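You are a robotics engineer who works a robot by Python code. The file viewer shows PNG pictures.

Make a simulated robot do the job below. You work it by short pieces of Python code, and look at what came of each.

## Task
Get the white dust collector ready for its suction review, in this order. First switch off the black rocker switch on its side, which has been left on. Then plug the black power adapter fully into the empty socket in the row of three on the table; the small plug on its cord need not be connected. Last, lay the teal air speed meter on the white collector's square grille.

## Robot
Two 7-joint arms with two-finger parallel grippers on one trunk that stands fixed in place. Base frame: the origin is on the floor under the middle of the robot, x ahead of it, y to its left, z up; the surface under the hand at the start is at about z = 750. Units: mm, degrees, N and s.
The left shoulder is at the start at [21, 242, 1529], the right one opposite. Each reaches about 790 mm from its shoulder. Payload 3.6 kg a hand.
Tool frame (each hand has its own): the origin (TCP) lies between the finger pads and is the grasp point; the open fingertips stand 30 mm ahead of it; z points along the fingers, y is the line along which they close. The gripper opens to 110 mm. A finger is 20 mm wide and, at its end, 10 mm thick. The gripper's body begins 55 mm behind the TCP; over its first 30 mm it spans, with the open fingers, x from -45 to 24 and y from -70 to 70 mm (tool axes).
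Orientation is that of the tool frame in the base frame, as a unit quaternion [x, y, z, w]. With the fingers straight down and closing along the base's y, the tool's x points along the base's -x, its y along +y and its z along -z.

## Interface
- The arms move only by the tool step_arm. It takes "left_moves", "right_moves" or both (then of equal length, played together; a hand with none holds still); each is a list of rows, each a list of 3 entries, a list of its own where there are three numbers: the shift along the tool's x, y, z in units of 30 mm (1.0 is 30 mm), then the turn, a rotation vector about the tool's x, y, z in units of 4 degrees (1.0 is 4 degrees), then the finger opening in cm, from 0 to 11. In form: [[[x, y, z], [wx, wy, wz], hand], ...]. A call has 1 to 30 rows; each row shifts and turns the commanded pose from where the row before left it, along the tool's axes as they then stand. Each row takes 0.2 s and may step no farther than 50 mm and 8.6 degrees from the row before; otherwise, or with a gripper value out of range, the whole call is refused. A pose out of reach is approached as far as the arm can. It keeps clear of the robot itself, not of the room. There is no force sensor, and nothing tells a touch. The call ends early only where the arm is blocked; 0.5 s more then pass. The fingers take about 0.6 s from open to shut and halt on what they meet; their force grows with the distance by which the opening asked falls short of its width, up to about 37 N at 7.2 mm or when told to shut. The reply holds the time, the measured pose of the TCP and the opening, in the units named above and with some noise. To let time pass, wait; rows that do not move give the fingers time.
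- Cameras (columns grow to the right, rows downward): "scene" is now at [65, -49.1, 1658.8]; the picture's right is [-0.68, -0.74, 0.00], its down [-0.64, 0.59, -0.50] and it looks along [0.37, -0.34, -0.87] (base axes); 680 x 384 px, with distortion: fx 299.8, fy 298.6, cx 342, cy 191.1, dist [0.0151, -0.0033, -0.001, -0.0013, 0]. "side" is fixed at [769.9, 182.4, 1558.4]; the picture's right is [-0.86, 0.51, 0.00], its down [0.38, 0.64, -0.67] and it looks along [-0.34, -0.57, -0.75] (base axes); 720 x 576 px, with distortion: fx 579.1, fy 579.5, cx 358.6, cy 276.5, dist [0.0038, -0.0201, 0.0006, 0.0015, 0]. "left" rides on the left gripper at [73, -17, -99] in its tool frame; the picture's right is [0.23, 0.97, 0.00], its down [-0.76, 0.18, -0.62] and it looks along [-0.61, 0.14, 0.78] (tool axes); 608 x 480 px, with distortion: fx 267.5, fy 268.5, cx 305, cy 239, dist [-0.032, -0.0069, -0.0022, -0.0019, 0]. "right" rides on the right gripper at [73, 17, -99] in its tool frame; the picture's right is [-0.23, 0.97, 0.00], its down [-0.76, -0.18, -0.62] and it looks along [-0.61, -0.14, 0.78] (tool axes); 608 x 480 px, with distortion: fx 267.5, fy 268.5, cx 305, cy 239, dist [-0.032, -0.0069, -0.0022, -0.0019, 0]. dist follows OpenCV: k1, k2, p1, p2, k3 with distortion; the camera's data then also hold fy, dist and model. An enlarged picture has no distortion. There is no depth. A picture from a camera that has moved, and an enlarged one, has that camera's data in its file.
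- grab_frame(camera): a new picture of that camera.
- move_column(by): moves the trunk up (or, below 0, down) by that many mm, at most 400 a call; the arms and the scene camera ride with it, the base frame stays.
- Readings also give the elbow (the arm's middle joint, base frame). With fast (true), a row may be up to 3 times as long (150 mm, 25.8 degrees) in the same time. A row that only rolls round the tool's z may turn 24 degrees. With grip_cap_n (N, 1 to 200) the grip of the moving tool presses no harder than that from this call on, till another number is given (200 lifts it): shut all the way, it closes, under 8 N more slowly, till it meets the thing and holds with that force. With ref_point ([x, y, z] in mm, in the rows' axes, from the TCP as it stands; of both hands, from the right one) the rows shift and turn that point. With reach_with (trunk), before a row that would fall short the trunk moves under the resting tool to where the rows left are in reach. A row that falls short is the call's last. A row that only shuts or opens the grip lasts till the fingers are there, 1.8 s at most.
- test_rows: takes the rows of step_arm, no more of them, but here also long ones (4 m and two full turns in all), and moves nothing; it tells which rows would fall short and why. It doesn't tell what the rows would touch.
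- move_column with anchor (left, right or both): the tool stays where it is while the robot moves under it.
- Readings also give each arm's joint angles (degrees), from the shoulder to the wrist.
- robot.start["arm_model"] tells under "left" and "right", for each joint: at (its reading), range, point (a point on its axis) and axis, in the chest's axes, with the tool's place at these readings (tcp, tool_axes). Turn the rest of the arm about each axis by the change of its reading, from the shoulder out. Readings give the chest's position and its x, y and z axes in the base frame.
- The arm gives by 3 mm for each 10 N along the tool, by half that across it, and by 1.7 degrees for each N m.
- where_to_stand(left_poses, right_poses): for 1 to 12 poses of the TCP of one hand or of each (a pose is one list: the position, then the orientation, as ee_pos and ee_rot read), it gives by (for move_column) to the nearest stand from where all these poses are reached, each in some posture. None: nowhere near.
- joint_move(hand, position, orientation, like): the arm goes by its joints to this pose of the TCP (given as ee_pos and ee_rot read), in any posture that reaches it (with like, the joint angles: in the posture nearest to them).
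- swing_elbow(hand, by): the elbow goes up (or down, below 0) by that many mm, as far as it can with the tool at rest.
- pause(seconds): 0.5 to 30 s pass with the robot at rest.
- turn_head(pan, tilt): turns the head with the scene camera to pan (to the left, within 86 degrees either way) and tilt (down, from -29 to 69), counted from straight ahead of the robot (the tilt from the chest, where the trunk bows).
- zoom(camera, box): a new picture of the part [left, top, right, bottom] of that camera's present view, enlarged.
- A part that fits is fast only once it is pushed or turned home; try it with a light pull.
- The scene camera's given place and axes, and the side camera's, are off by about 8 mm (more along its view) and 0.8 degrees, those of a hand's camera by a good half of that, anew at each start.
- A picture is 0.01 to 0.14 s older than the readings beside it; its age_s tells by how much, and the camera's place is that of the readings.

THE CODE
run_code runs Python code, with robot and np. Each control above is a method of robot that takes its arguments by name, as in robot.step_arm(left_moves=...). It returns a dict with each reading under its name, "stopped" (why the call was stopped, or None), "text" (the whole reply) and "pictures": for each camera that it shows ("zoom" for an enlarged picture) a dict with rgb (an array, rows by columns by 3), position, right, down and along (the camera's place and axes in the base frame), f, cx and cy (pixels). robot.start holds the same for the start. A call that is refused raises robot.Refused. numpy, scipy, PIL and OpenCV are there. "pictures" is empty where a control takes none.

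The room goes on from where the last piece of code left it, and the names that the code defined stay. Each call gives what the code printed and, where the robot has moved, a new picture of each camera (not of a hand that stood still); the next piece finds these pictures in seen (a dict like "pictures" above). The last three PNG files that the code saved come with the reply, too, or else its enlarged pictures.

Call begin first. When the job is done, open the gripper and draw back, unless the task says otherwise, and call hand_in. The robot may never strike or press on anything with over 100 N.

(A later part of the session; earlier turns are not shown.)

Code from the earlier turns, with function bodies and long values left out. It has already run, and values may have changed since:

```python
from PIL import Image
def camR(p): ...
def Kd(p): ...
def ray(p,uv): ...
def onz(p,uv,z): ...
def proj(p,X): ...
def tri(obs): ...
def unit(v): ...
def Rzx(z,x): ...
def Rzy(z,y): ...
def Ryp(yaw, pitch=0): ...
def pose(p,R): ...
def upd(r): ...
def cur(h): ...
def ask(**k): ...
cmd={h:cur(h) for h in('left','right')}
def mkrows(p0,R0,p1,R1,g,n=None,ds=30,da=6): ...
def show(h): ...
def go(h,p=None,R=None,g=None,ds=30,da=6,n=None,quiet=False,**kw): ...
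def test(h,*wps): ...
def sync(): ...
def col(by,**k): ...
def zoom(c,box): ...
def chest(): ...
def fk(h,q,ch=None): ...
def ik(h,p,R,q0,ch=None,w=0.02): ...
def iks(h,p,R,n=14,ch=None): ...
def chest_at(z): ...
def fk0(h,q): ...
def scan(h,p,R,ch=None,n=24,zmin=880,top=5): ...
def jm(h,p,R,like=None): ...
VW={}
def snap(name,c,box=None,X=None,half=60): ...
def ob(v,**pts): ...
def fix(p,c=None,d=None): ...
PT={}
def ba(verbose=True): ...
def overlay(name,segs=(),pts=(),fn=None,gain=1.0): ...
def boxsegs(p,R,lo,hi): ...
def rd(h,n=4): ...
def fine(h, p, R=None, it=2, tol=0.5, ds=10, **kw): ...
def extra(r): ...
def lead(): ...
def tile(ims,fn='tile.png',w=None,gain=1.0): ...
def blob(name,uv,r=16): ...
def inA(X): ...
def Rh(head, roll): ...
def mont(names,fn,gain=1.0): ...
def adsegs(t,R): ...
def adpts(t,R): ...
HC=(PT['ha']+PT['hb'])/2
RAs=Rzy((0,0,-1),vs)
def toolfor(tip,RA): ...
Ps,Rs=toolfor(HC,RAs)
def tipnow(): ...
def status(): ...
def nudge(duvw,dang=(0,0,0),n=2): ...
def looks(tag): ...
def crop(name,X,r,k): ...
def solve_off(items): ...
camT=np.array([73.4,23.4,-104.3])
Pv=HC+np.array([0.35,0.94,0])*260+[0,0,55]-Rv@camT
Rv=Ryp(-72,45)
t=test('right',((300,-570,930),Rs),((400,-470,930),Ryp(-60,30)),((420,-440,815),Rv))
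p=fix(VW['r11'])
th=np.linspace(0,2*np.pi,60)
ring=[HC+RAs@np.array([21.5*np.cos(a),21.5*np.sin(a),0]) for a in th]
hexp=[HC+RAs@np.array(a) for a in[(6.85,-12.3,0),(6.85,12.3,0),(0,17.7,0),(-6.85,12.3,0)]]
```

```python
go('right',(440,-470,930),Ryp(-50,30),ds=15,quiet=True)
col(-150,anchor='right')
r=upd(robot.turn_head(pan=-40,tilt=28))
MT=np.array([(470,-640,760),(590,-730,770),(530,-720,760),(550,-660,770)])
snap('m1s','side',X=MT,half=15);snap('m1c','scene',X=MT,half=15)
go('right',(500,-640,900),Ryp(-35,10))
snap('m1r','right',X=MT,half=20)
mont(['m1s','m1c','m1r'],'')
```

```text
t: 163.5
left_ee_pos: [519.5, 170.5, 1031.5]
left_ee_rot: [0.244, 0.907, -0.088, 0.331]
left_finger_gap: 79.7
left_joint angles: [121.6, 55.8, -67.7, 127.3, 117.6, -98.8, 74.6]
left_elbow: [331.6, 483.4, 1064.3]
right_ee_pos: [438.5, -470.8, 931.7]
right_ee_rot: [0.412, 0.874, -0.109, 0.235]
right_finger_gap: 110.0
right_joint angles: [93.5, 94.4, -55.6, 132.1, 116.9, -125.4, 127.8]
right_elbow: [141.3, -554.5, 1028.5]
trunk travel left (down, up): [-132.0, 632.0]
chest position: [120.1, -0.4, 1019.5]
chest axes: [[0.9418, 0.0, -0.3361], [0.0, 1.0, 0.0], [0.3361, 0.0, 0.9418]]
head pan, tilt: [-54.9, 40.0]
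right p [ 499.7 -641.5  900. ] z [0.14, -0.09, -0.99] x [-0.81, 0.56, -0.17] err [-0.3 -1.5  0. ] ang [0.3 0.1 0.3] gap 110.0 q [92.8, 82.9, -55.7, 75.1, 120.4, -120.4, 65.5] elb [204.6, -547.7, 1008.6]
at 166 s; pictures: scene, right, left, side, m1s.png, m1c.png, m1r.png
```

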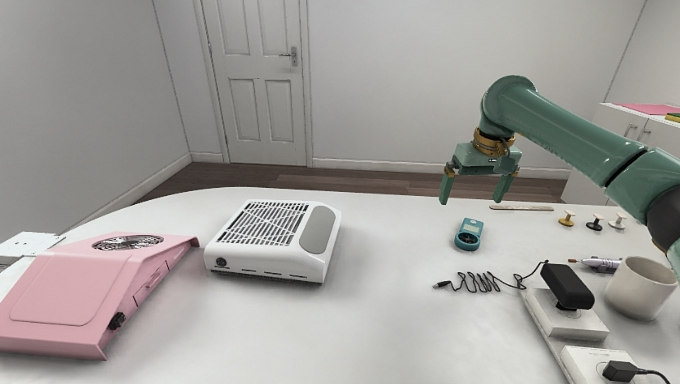

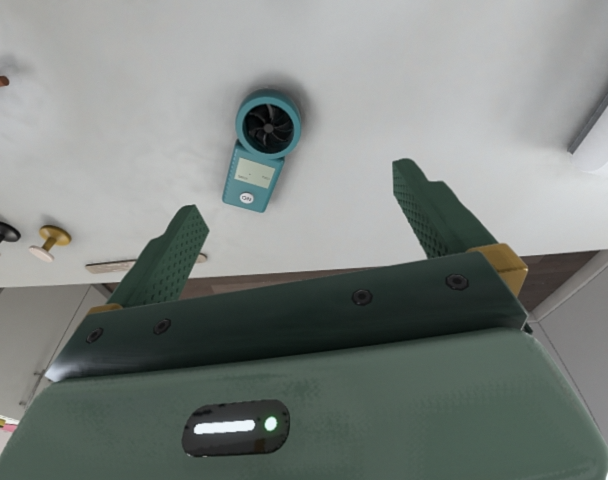

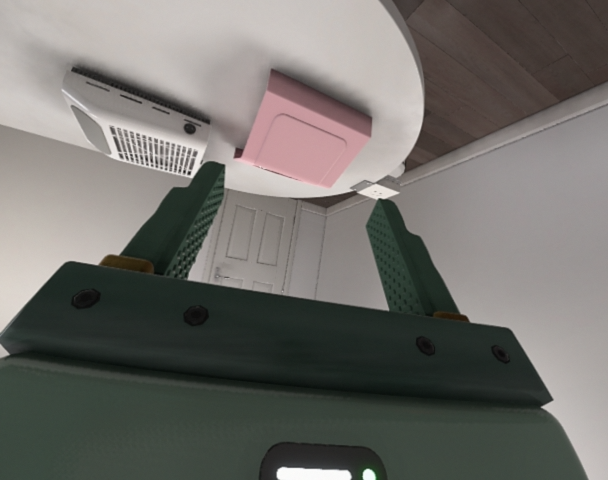

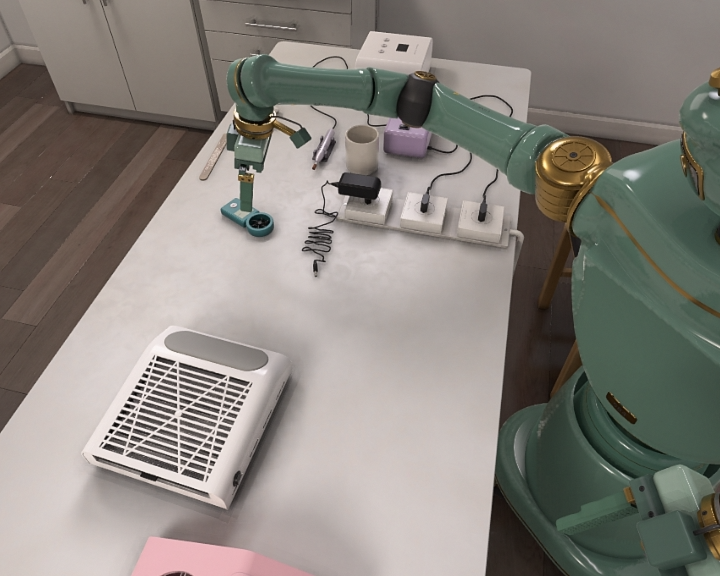

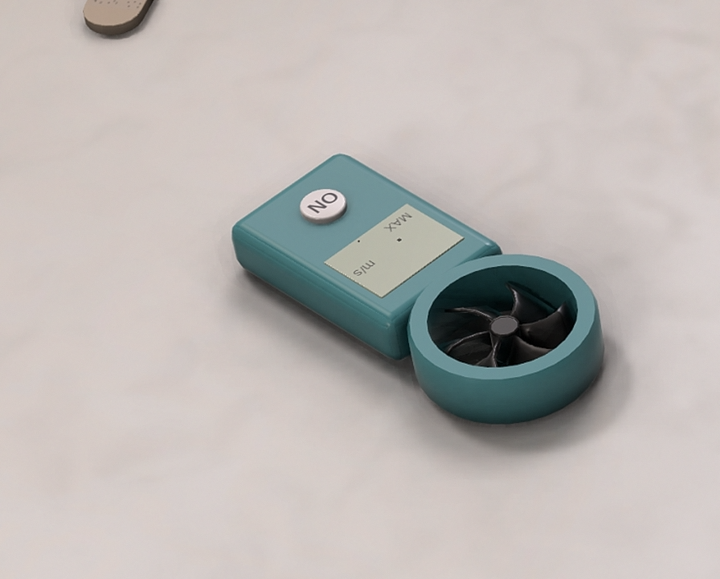

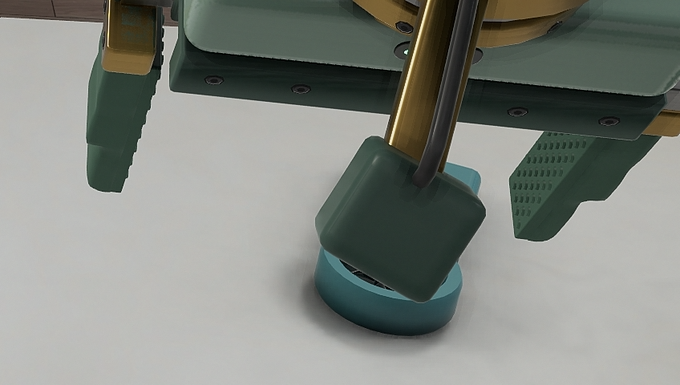

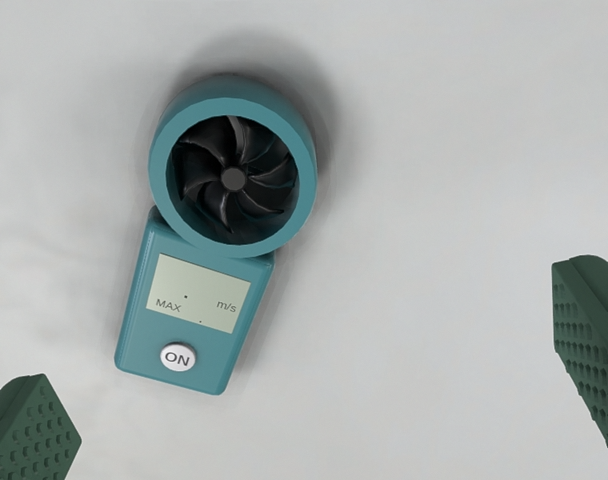

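```python
M={}
for k,a,b in[('hub',(505,325),(233,179)),('on',(323,203),(178,357)),('d1',(324,263),(232,334)),('d2',(380,297),(251,283)),('d3',(463,237),(160,254)),('d4',(407,204),(146,308))]:
    M[k],e=tri([(fix(VW['m1s']),a),(fix(VW['m1r']),b)]);print(k,M[k],e)
am=unit((M['on']-M['hub'])*[1,1,0]);hm=np.degrees(np.arctan2(am[1],am[0]));lm=np.cross([0,0,1],am);print('heading',hm)
H0=M['hub'].copy();H0[2]=750
p=fix(VW['m1r'])
for k,uv,z in[('end r',(116,367),766),('end l',(222,393),766),('sh r',(148,222),766),('sh l',(274,262),766),('ring near',(240,97),771),('ring r',(149,170),771),('ring l',(317,185),771)]:
    d=onz(p,uv,z)-H0;print(k,np.array([d@am,d@lm]))
```

```text
hub [ 495.9 -663.   763.8] [0.2, 0.2]
on [ 522.1 -734.   770.2] [0.1, 0.1]
d1 [ 532.  -711.3  768.5] [0.5, 0.5]
d2 [ 523.7 -688.5  768.3] [0.1, 0.1]
d3 [ 491.9 -700.2  768.1] [0.2, 0.2]
d4 [ 500.2 -722.9  768.3] [0.5, 0.5]
heading -69.77760290593758
end r [ 93.4 -22.2]
end l [92.3 22.8]
sh r [ 24.4 -23.1]
sh l [23.7 22.8]
ring near [-28.   -5.8]
ring r [  3.7 -26.3]
ring l [-11.2  25.6]
at 166 s; pictures: none, as the robot has not moved
```

```python
RM0=np.array([am,lm,[0,0,1]]).T
Rg=Ryp(hm,35);tipg=H0+am*50+[0,0,9.5];Pg=tipg-Rg[:,2]*30
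G4=np.array([PT[k] for k in('gA','gB','gC','gD')]);gcen=G4.mean(0);ng=np.linalg.svd(G4-gcen)[2][2];ng*=np.sign(ng[2])
ag=unit(PT['gC']-PT['gA']);ag=unit(ag-ng*(ag@ng));RM1=np.array([ag,np.cross(ng,ag),ng]).T
H1=gcen-ag*22
Rpl=RM1@RM0.T@Rg;Ppl=H1+RM1@RM0.T@(Pg-H0)
print(gcen,np.round(ng,3).tolist(),Pg,Ppl)
t=test('right',(Pg+[0,0,70],Rg),(Pg,Rg),(Pg+[0,0,120],Rg),((680,-480,920),Ryp(-30,35)),(Ppl+[0,0,50],Rpl),(Ppl-[0,0,4],Rpl))
if 'every row' in t:
    go('right',Pg+[0,0,70],Rg,g=7,ds=15,quiet=True)
    go('right',Pg+[0,0,25],Rg,ds=10)
    snap('m2r','right',X=[tipg],half=90);snap('m2s','side',X=[tipg],half=55)
```

```text
[ 782.3 -299.9  817.8] [0.047, 0.046, 0.998] [ 507.2 -693.8  784.1] [ 794.6 -299.3  851.4]
every row is in reach
right p [ 509.8 -694.4  806.5] z [0.2, -0.54, -0.82] x [-0.29, 0.77, -0.57] err [ 2.6 -0.6 -2.6] ang [0.  0.2 0.4] gap 70.1 q [77.2, 86.1, -64.1, 84.2, 79.4, -85.1, 99.3] elb [187.6, -550.6, 998.8]
at 170 s; pictures: scene, right, side, 313_zoom.png, 315_zoom.png
```

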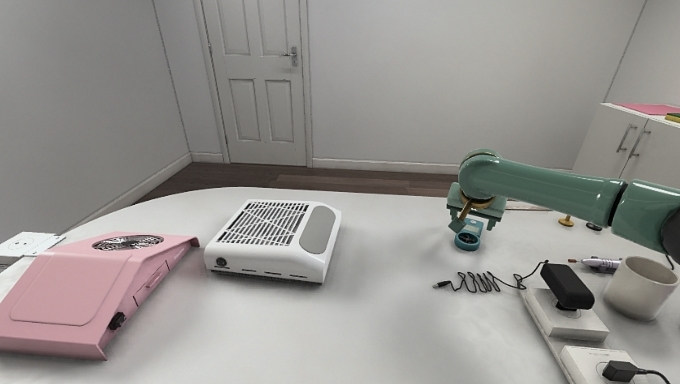

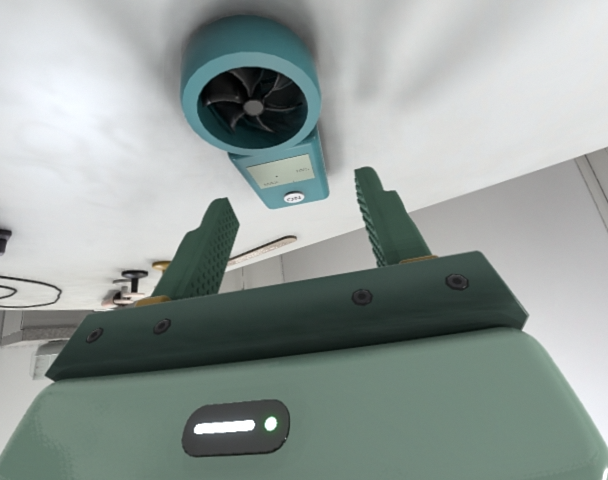

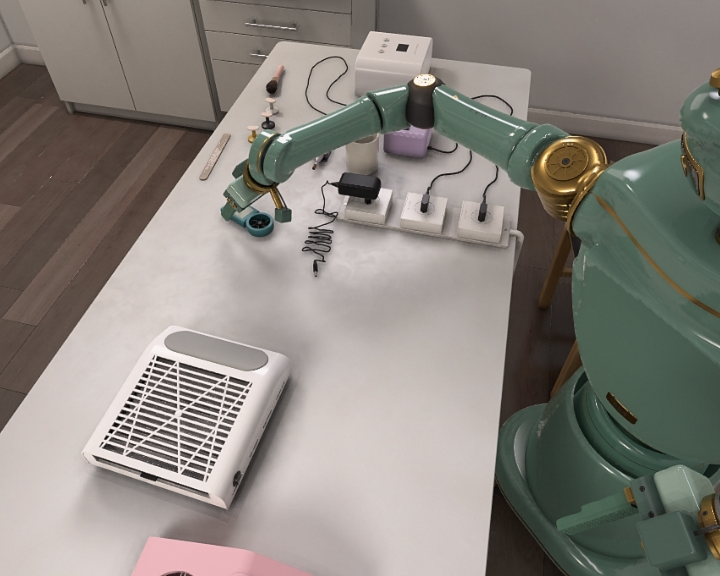

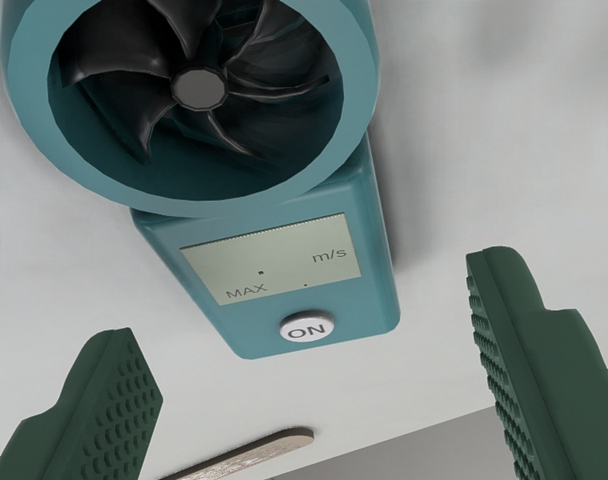

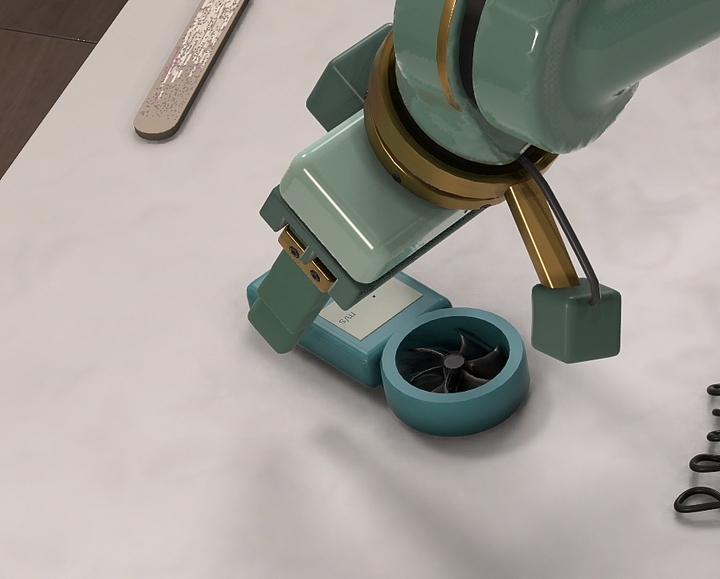

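```python
go('right',Pg+[-1.5,0.3,2.0],Rg,ds=6)
go('right',g=0,n=1,grip_cap_n=22)
pgm,Rgm=cur('right');cg=cmd['right'][0].copy()
go('right',cg+[0,0,30],ds=8)
snap('m3r','right',X=[pgm],half=150);snap('m3s','side',X=[tipg+[0,0,30]],half=55)
```

```text
right p [ 508.  -694.   783.2] z [0.2, -0.54, -0.82] x [-0.29, 0.77, -0.57] err [ 2.3 -0.5 -2.9] ang [0.  0.2 0.4] gap 70.1 q [74.8, 85.7, -65.4, 83.7, 77.2, -81.0, 99.9] elb [187.9, -550.5, 990.6]
right p [ 508.3 -693.7  785.5] z [0.2, -0.54, -0.82] x [-0.29, 0.77, -0.57] err [ 2.6 -0.2 -0.6] ang [0.1 0.3 0.5] gap 47.4 q [74.9, 85.5, -65.3, 83.5, 77.3, -81.3, 99.7] elb [187.9, -550.5, 990.6]
right p [ 507.9 -693.9  814.8] z [0.2, -0.53, -0.82] x [-0.29, 0.77, -0.57] err [ 2.2 -0.4 -1.3] ang [0.2 0.3 0.5] gap 47.4 q [77.0, 86.6, -62.8, 84.9, 80.3, -86.5, 99.1] elb [184.1, -551.5, 1002.2]
at 174 s; pictures: scene, right, side, 321_zoom.png, 323_zoom.png
```

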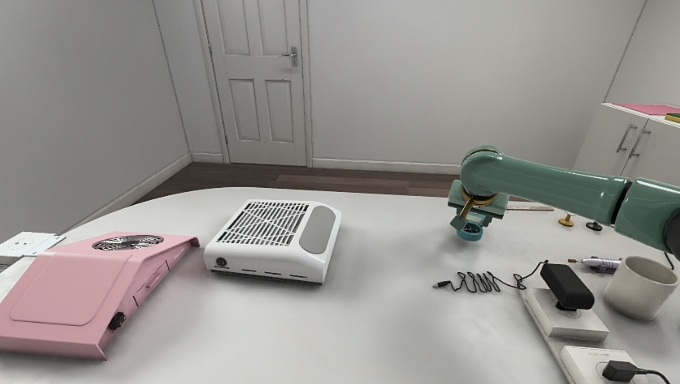

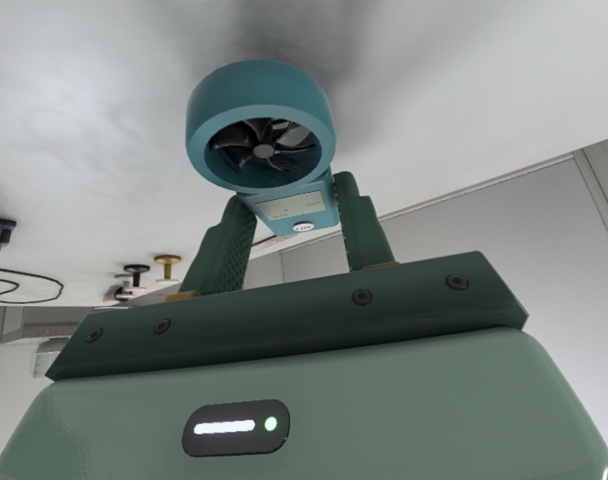

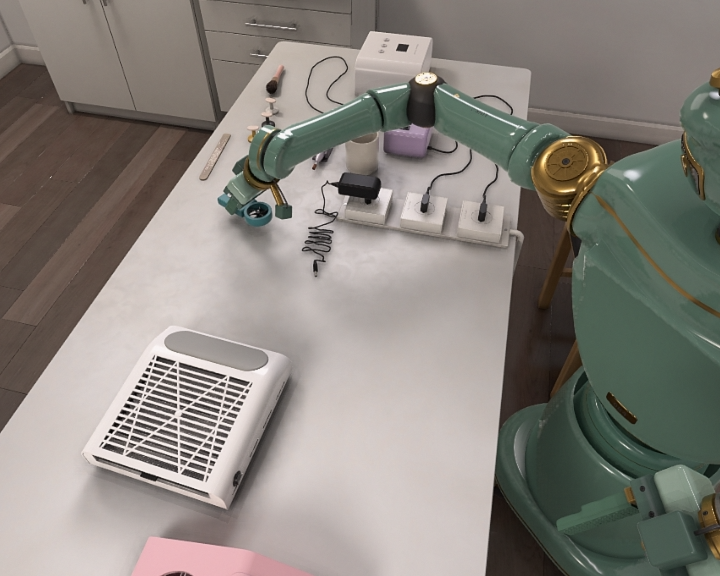

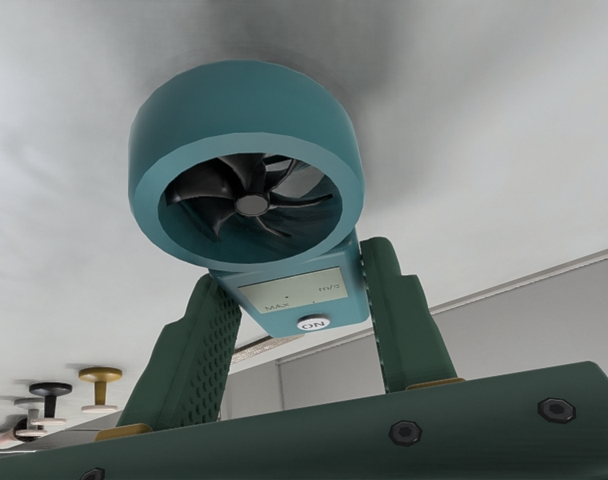

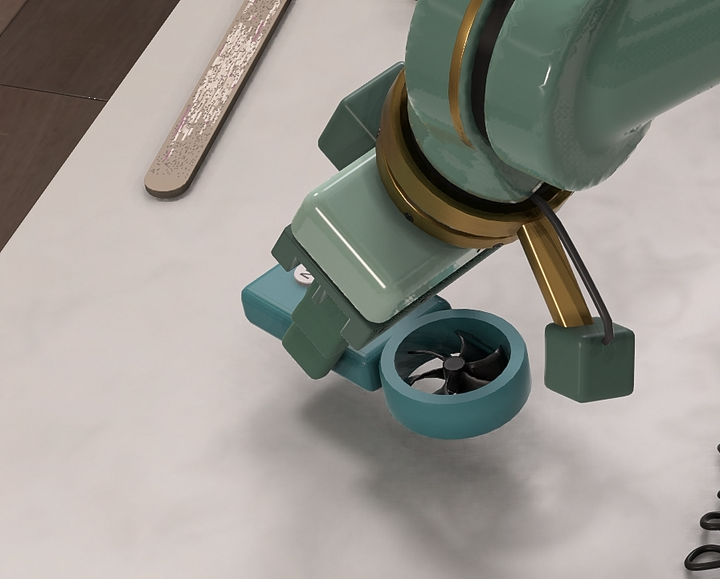

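```python
Ppl=H1+RM1@RM0.T@(cg-H0)+[0,0,0]
go('right',cg+[0,0,125],ds=15,quiet=True)
go('right',(680,-480,920),Ryp(-30,35),ds=18,da=4,quiet=True)
go('right',Ppl+[0,0,55],Rpl,ds=15,da=4,quiet=True)
go('right',Ppl+[0,0,18],Rpl,ds=8)
print(Ppl)
snap('m4r','right',X=[gcen],half=150);snap('m4s','side',X=G4,half=15);snap('m4c','scene',X=G4,half=15)
```

```text
right p [ 793.9 -298.6  869.9] z [0.53, -0.09, -0.84] x [-0.84, 0.05, -0.54] err [ 0.1  1.8 -1.6] ang [0.2 0.1 0.2] gap 47.4 q [98.9, 28.8, -61.7, 57.3, 78.5, -90.7, 54.5] elb [423.8, -369.9, 970.0]
[ 793.8 -300.4  853.5]
at 184 s; pictures: scene, right, side, 330_zoom.png, 332_zoom.png, 334_zoom.png
```

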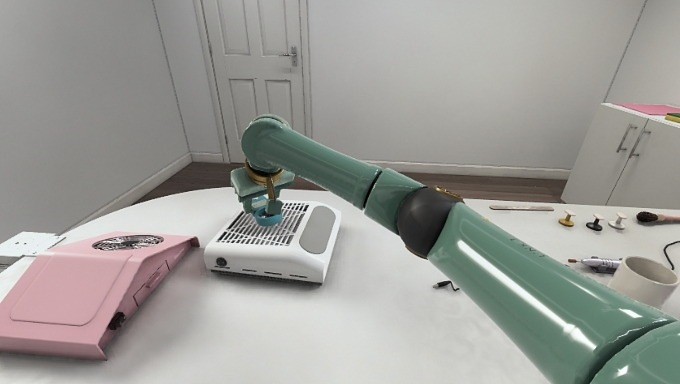

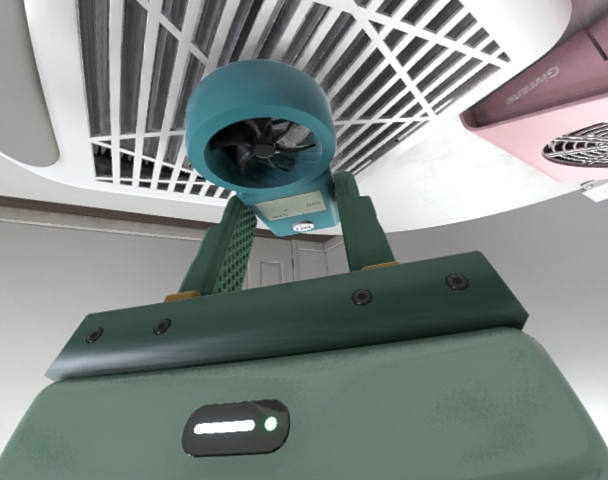

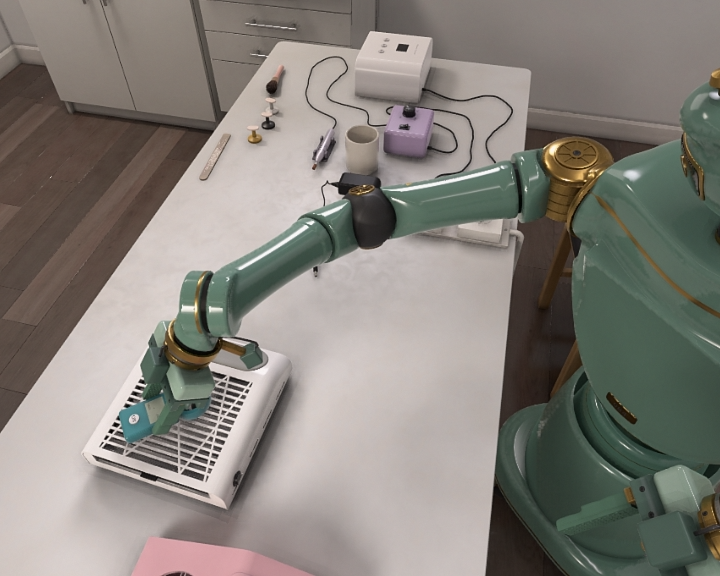

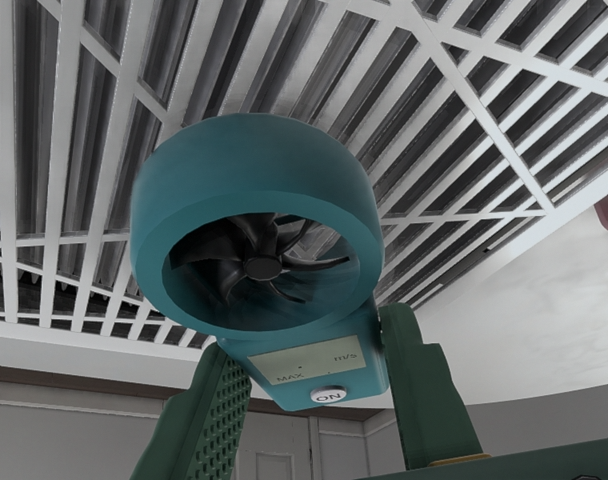

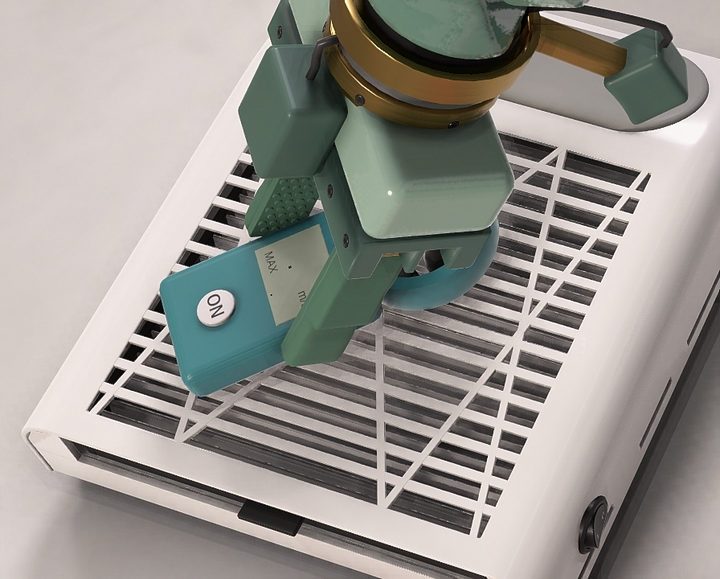

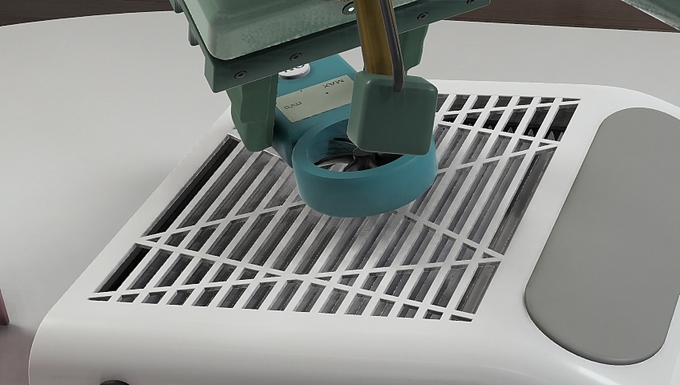

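```python
Ppl2=Ppl-ag*4
go('right',Ppl2+[0,0,5],Rpl,ds=5)
for dz in(2.5,0.5,-1.5):
    go('right',Ppl2+[0,0,dz],Rpl,n=2)
    if (cur('right')[0]-cmd['right'][0])[2]>1.0:break
snap('m5r','right',X=[gcen],half=150);snap('m5c','scene',X=[gcen],half=35)
```

```text
right p [ 789.7 -298.4  855.4] z [0.53, -0.09, -0.84] x [-0.84, 0.05, -0.54] err [-0.1  1.6 -3.2] ang [0.2 0.1 0.2] gap 47.4 q [97.1, 29.9, -61.9, 59.5, 77.6, -89.8, 55.4] elb [419.3, -372.5, 966.2]
right p [ 790.5 -297.1  854.6] z [0.53, -0.09, -0.84] x [-0.84, 0.05, -0.54] err [ 0.7  2.9 -1.5] ang [0.  0.1 0.3] gap 47.4 q [97.0, 29.8, -61.9, 59.3, 77.5, -89.5, 55.3] elb [420.0, -375.6, 962.8]
right p [ 790.2 -297.4  852.8] z [0.53, -0.09, -0.84] x [-0.84, 0.05, -0.54] err [ 0.4  2.6 -1.3] ang [0.  0.1 0.3] gap 47.4 q [96.7, 29.9, -62.0, 59.7, 77.3, -89.4, 55.5] elb [417.1, -375.3, 962.6]
right p [ 790.1 -297.4  852.8] z [0.53, -0.09, -0.84] x [-0.84, 0.04, -0.54] err [0.3 2.6 0.7] ang [0.1 0.1 0.5] gap 47.4 q [96.6, 29.9, -61.9, 59.6, 77.2, -89.3, 55.4] elb [417.1, -375.3, 962.6]
at 187 s; pictures: scene, right, side, 341_zoom.png, 343_zoom.png
```

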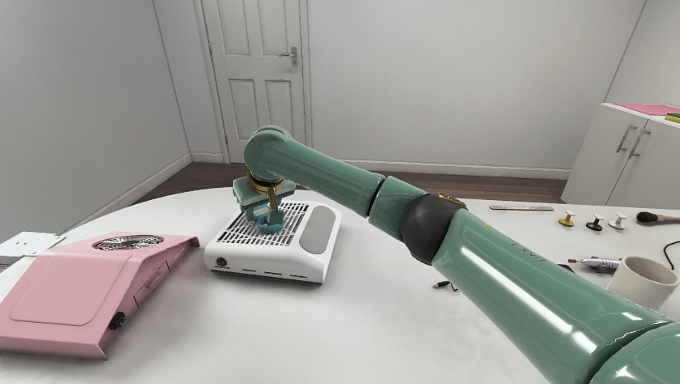

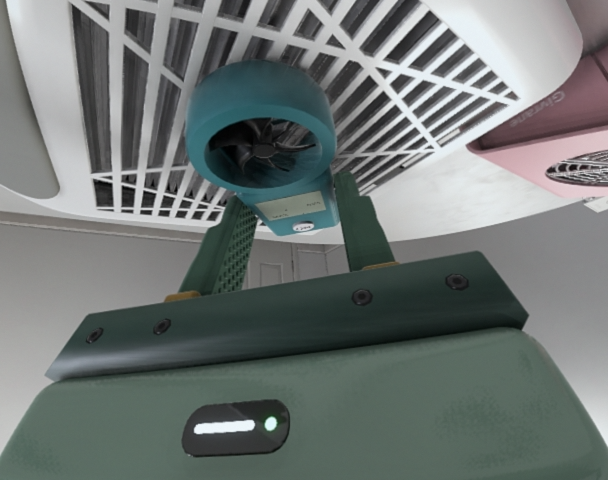

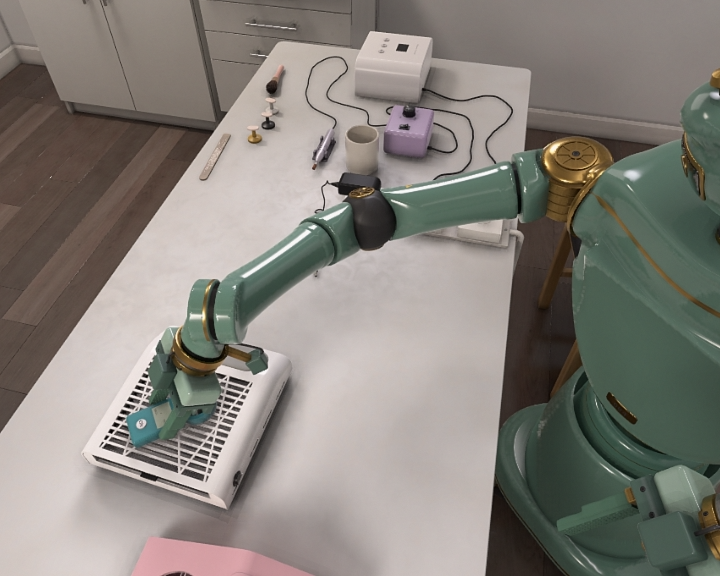

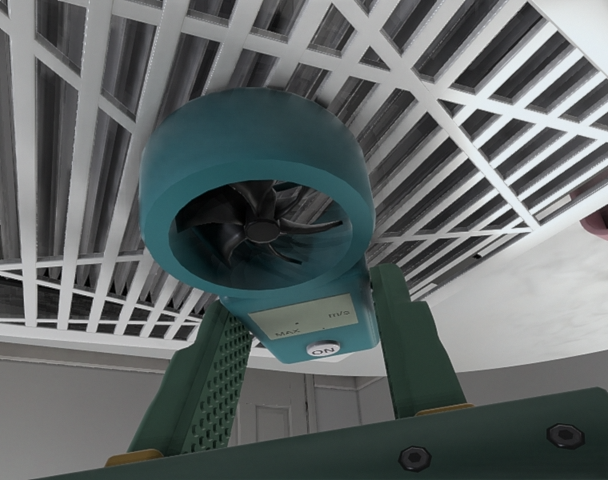

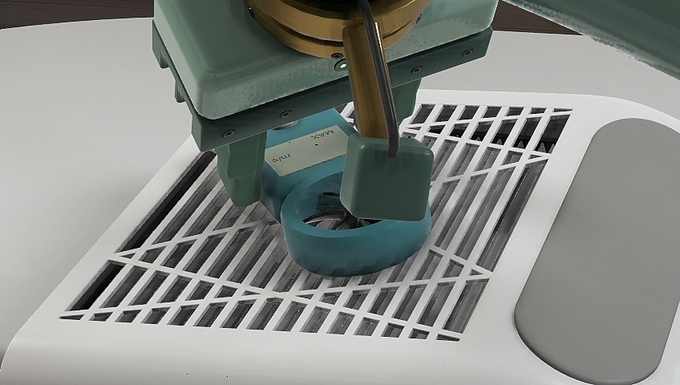

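```python
go('right',cmd['right'][0]+[0,0,1.2],n=1,quiet=True)
go('right',g=7,n=4)
p,R=cmd['right']
go('right',p+[-15,0,60],ds=10,quiet=True)
go('right',(640,-330,980),Ryp(-10,30),g=11,ds=15,quiet=True)
snap('f1r','right',X=np.r_[G4,[PT['O']]],half=15)
go('right',(480,-400,1030),Ryp(-20,30),ds=20)
upd(robot.pause(seconds=3))
snap('f1s','side',box=[70,310,310,520]);snap('f2s','side',box=[290,140,450,285])
```

```text
right p [ 788.6 -298.2  851.4] z [0.53, -0.09, -0.84] x [-0.84, 0.04, -0.54] err [-1.2  1.8 -1.9] ang [-0.   0.1  0.4] gap 70.3 q [96.5, 30.1, -61.9, 59.8, 77.2, -89.2, 55.5] elb [415.4, -376.5, 960.0]
right p [ 480.4 -400.5 1028.1] z [0.47, -0.16, -0.87] x [-0.81, 0.29, -0.5] err [ 0.4 -0.5 -1.9] ang [ 0.3 -0.   0.3] gap 110.0 q [122.4, 79.8, -64.4, 123.7, 136.7, -135.2, 109.9] elb [215.3, -545.9, 1040.0]
at 198 s; pictures: scene, right, side, 350_zoom.png, 353_zoom.png, 354_zoom.png
```

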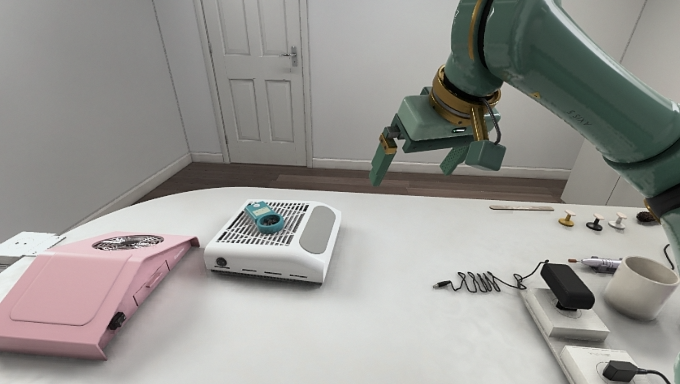

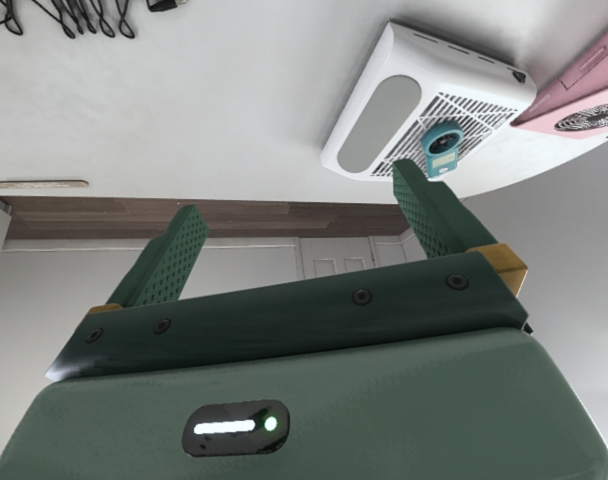

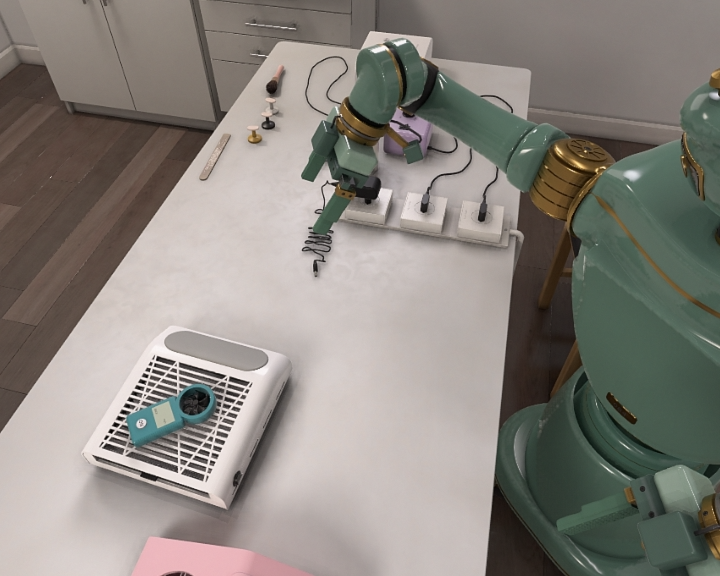

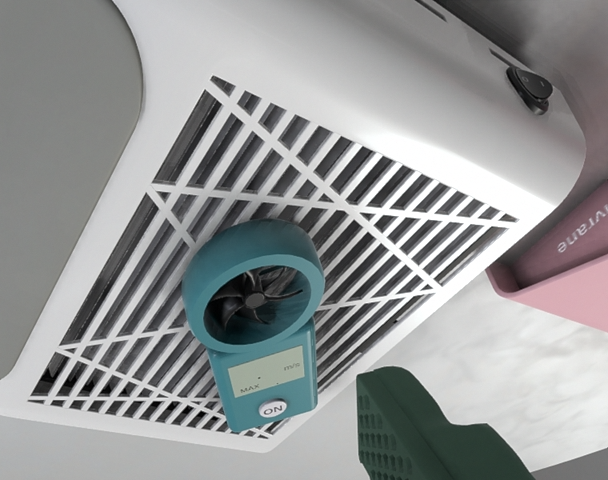

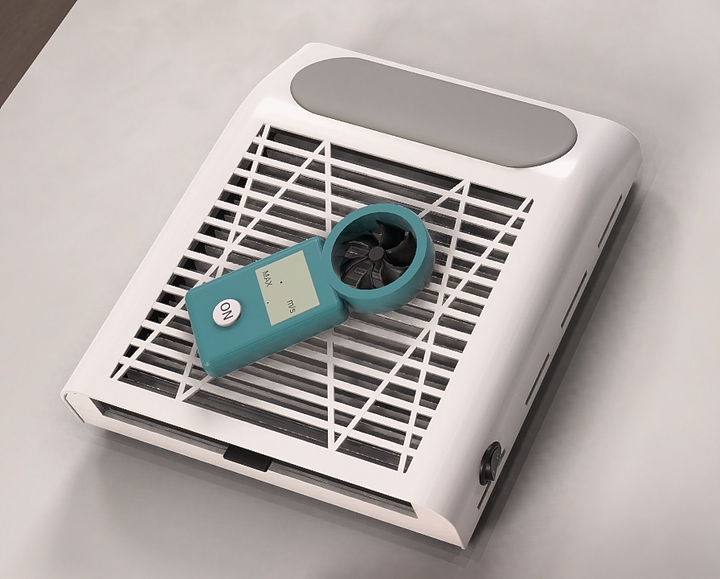

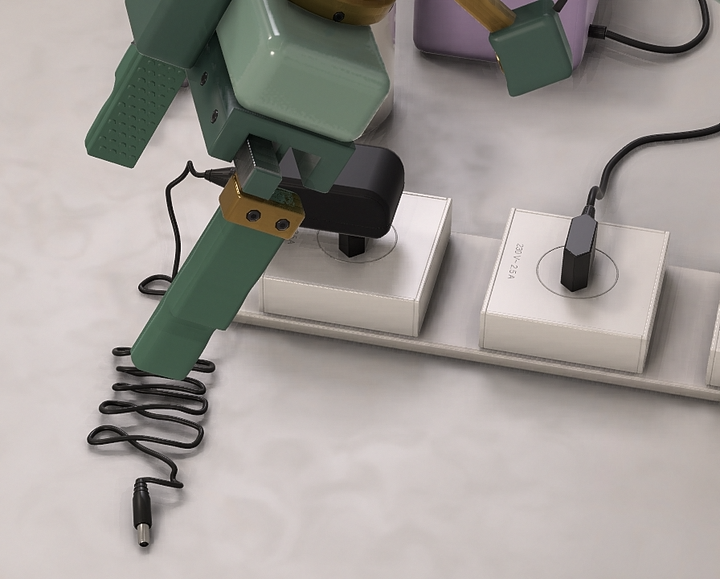

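```python
go('left',g=11,n=2,quiet=True)
go('right',(500,-280,1040),Ryp(-5,30),ds=20)
a=VW['j1s']['rgb'];b=snap('f3s','side',X=[HC+[0,0,15]],half=45)['rgb']
Image.fromarray(np.hstack([a[160:430,120:480],b[160:430,120:480]])).save('cmp.png')
Image.fromarray(snap('f4s','side',box=[212,452,272,506])['rgb']).save('rock.png')
```

```text
right p [ 500.  -278.  1038.1] z [0.49, -0.04, -0.87] x [-0.87, 0.07, -0.49] err [ 0.   2.  -1.9] ang [-0.1  0.4  0.1] gap 110.0 q [125.5, 61.8, -66.5, 125.0, 139.1, -133.1, 115.0] elb [301.4, -506.6, 1068.3]
at 201 s; pictures: scene, right, left, side, cmp.png, rock.png
```

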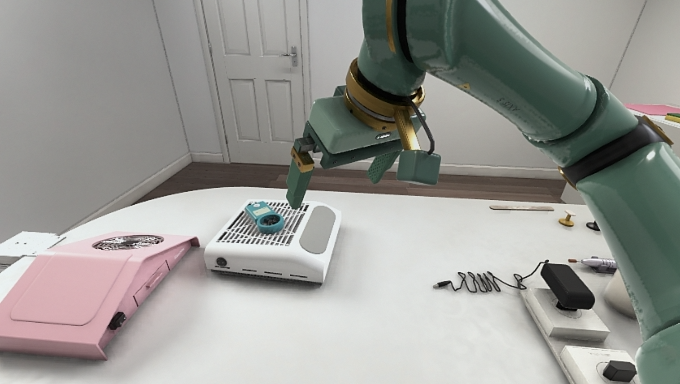

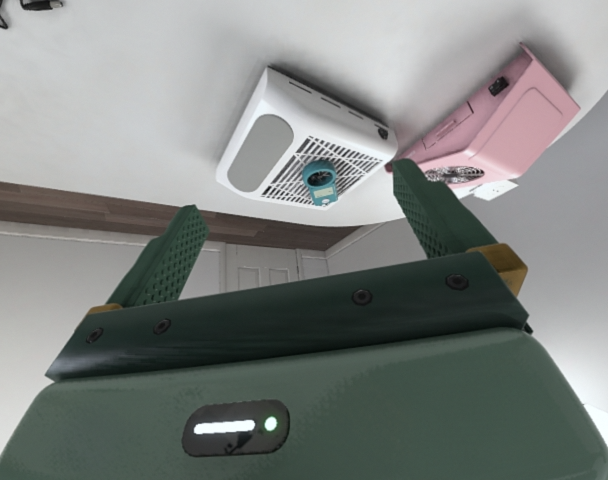

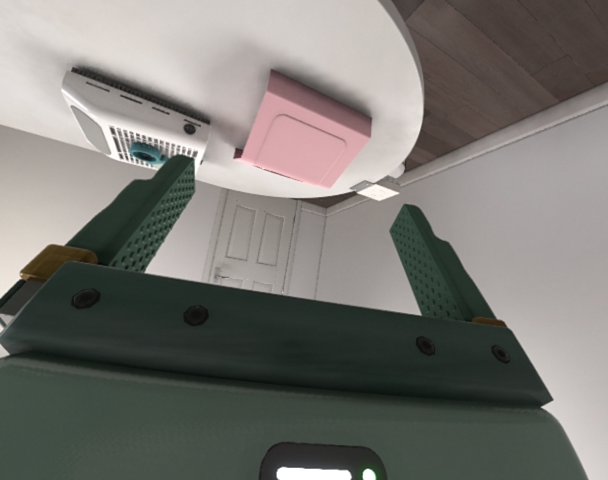

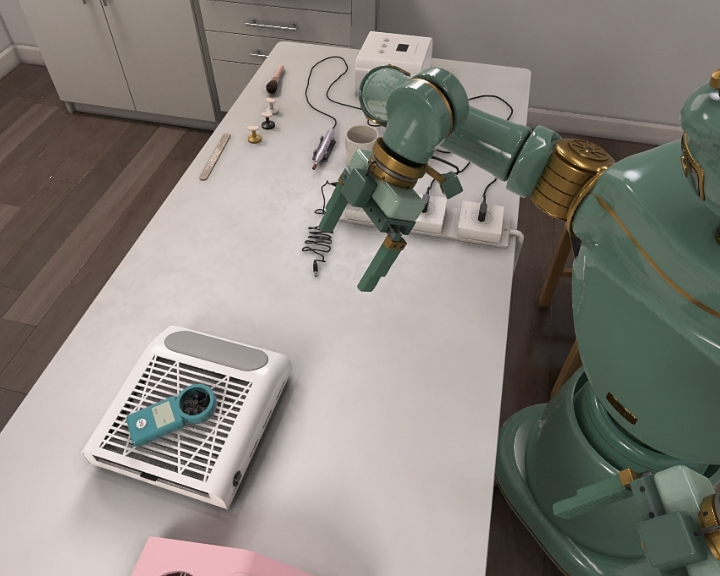

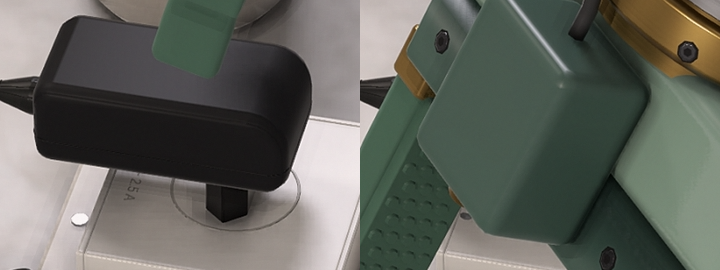

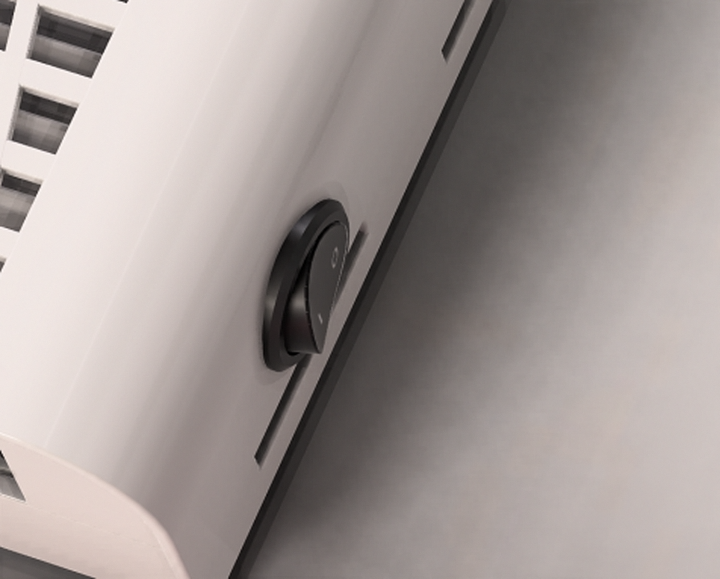

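```python
t=test('right',((590,-480,1080),Ryp(-25,35)))
if 'every row' in t: go('right',(590,-480,1080),Ryp(-25,35),ds=20)
b=snap('f3s','side',X=[HC+[0,0,15]],half=45)['rgb']
Image.fromarray(np.hstack([a[160:430,120:480],b[160:430,120:480]])).save('cmp2.png')
```

```text
every row is in reach
right p [ 590.8 -477.7 1080.7] z [0.52, -0.24, -0.82] x [-0.75, 0.34, -0.57] err [0.8 2.3 0.7] ang [-0.1  0.3  0.4] gap 110.0 q [119.4, 65.7, -58.3, 92.0, 117.9, -134.5, 90.3] elb [289.2, -517.5, 1048.7]
at 203 s; pictures: scene, right, side, cmp2.png
```

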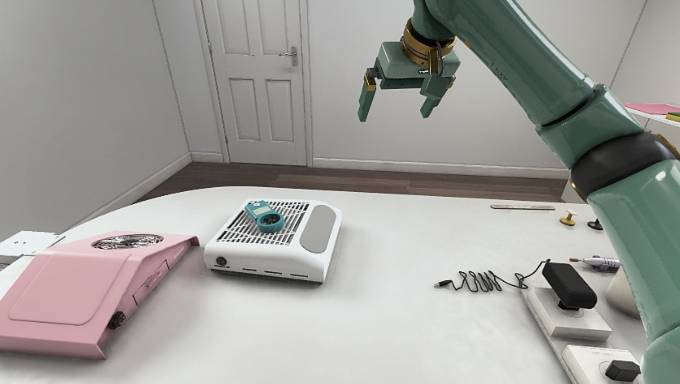

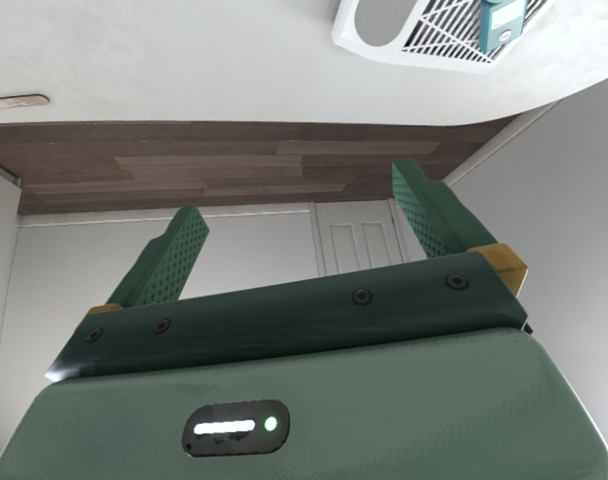

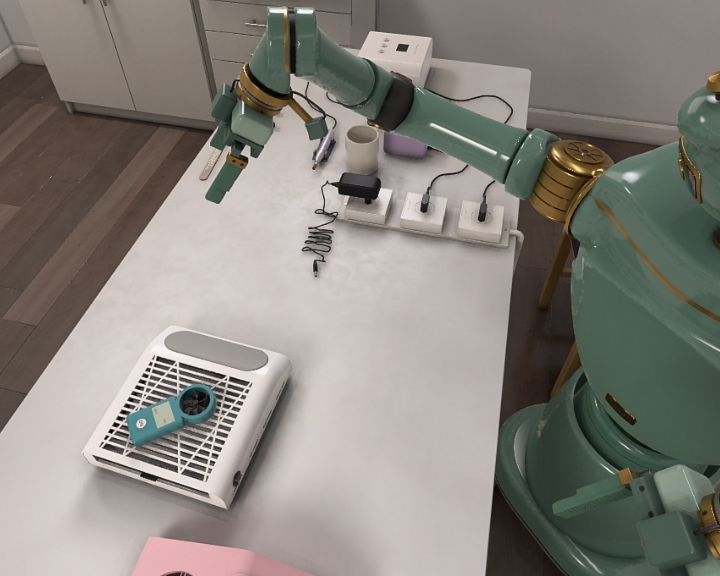

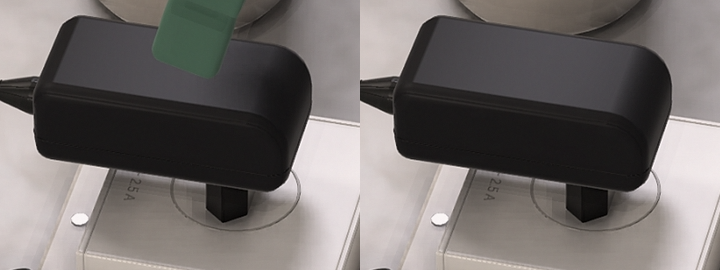

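Request:
hand_in()

```text
Handed in.
```

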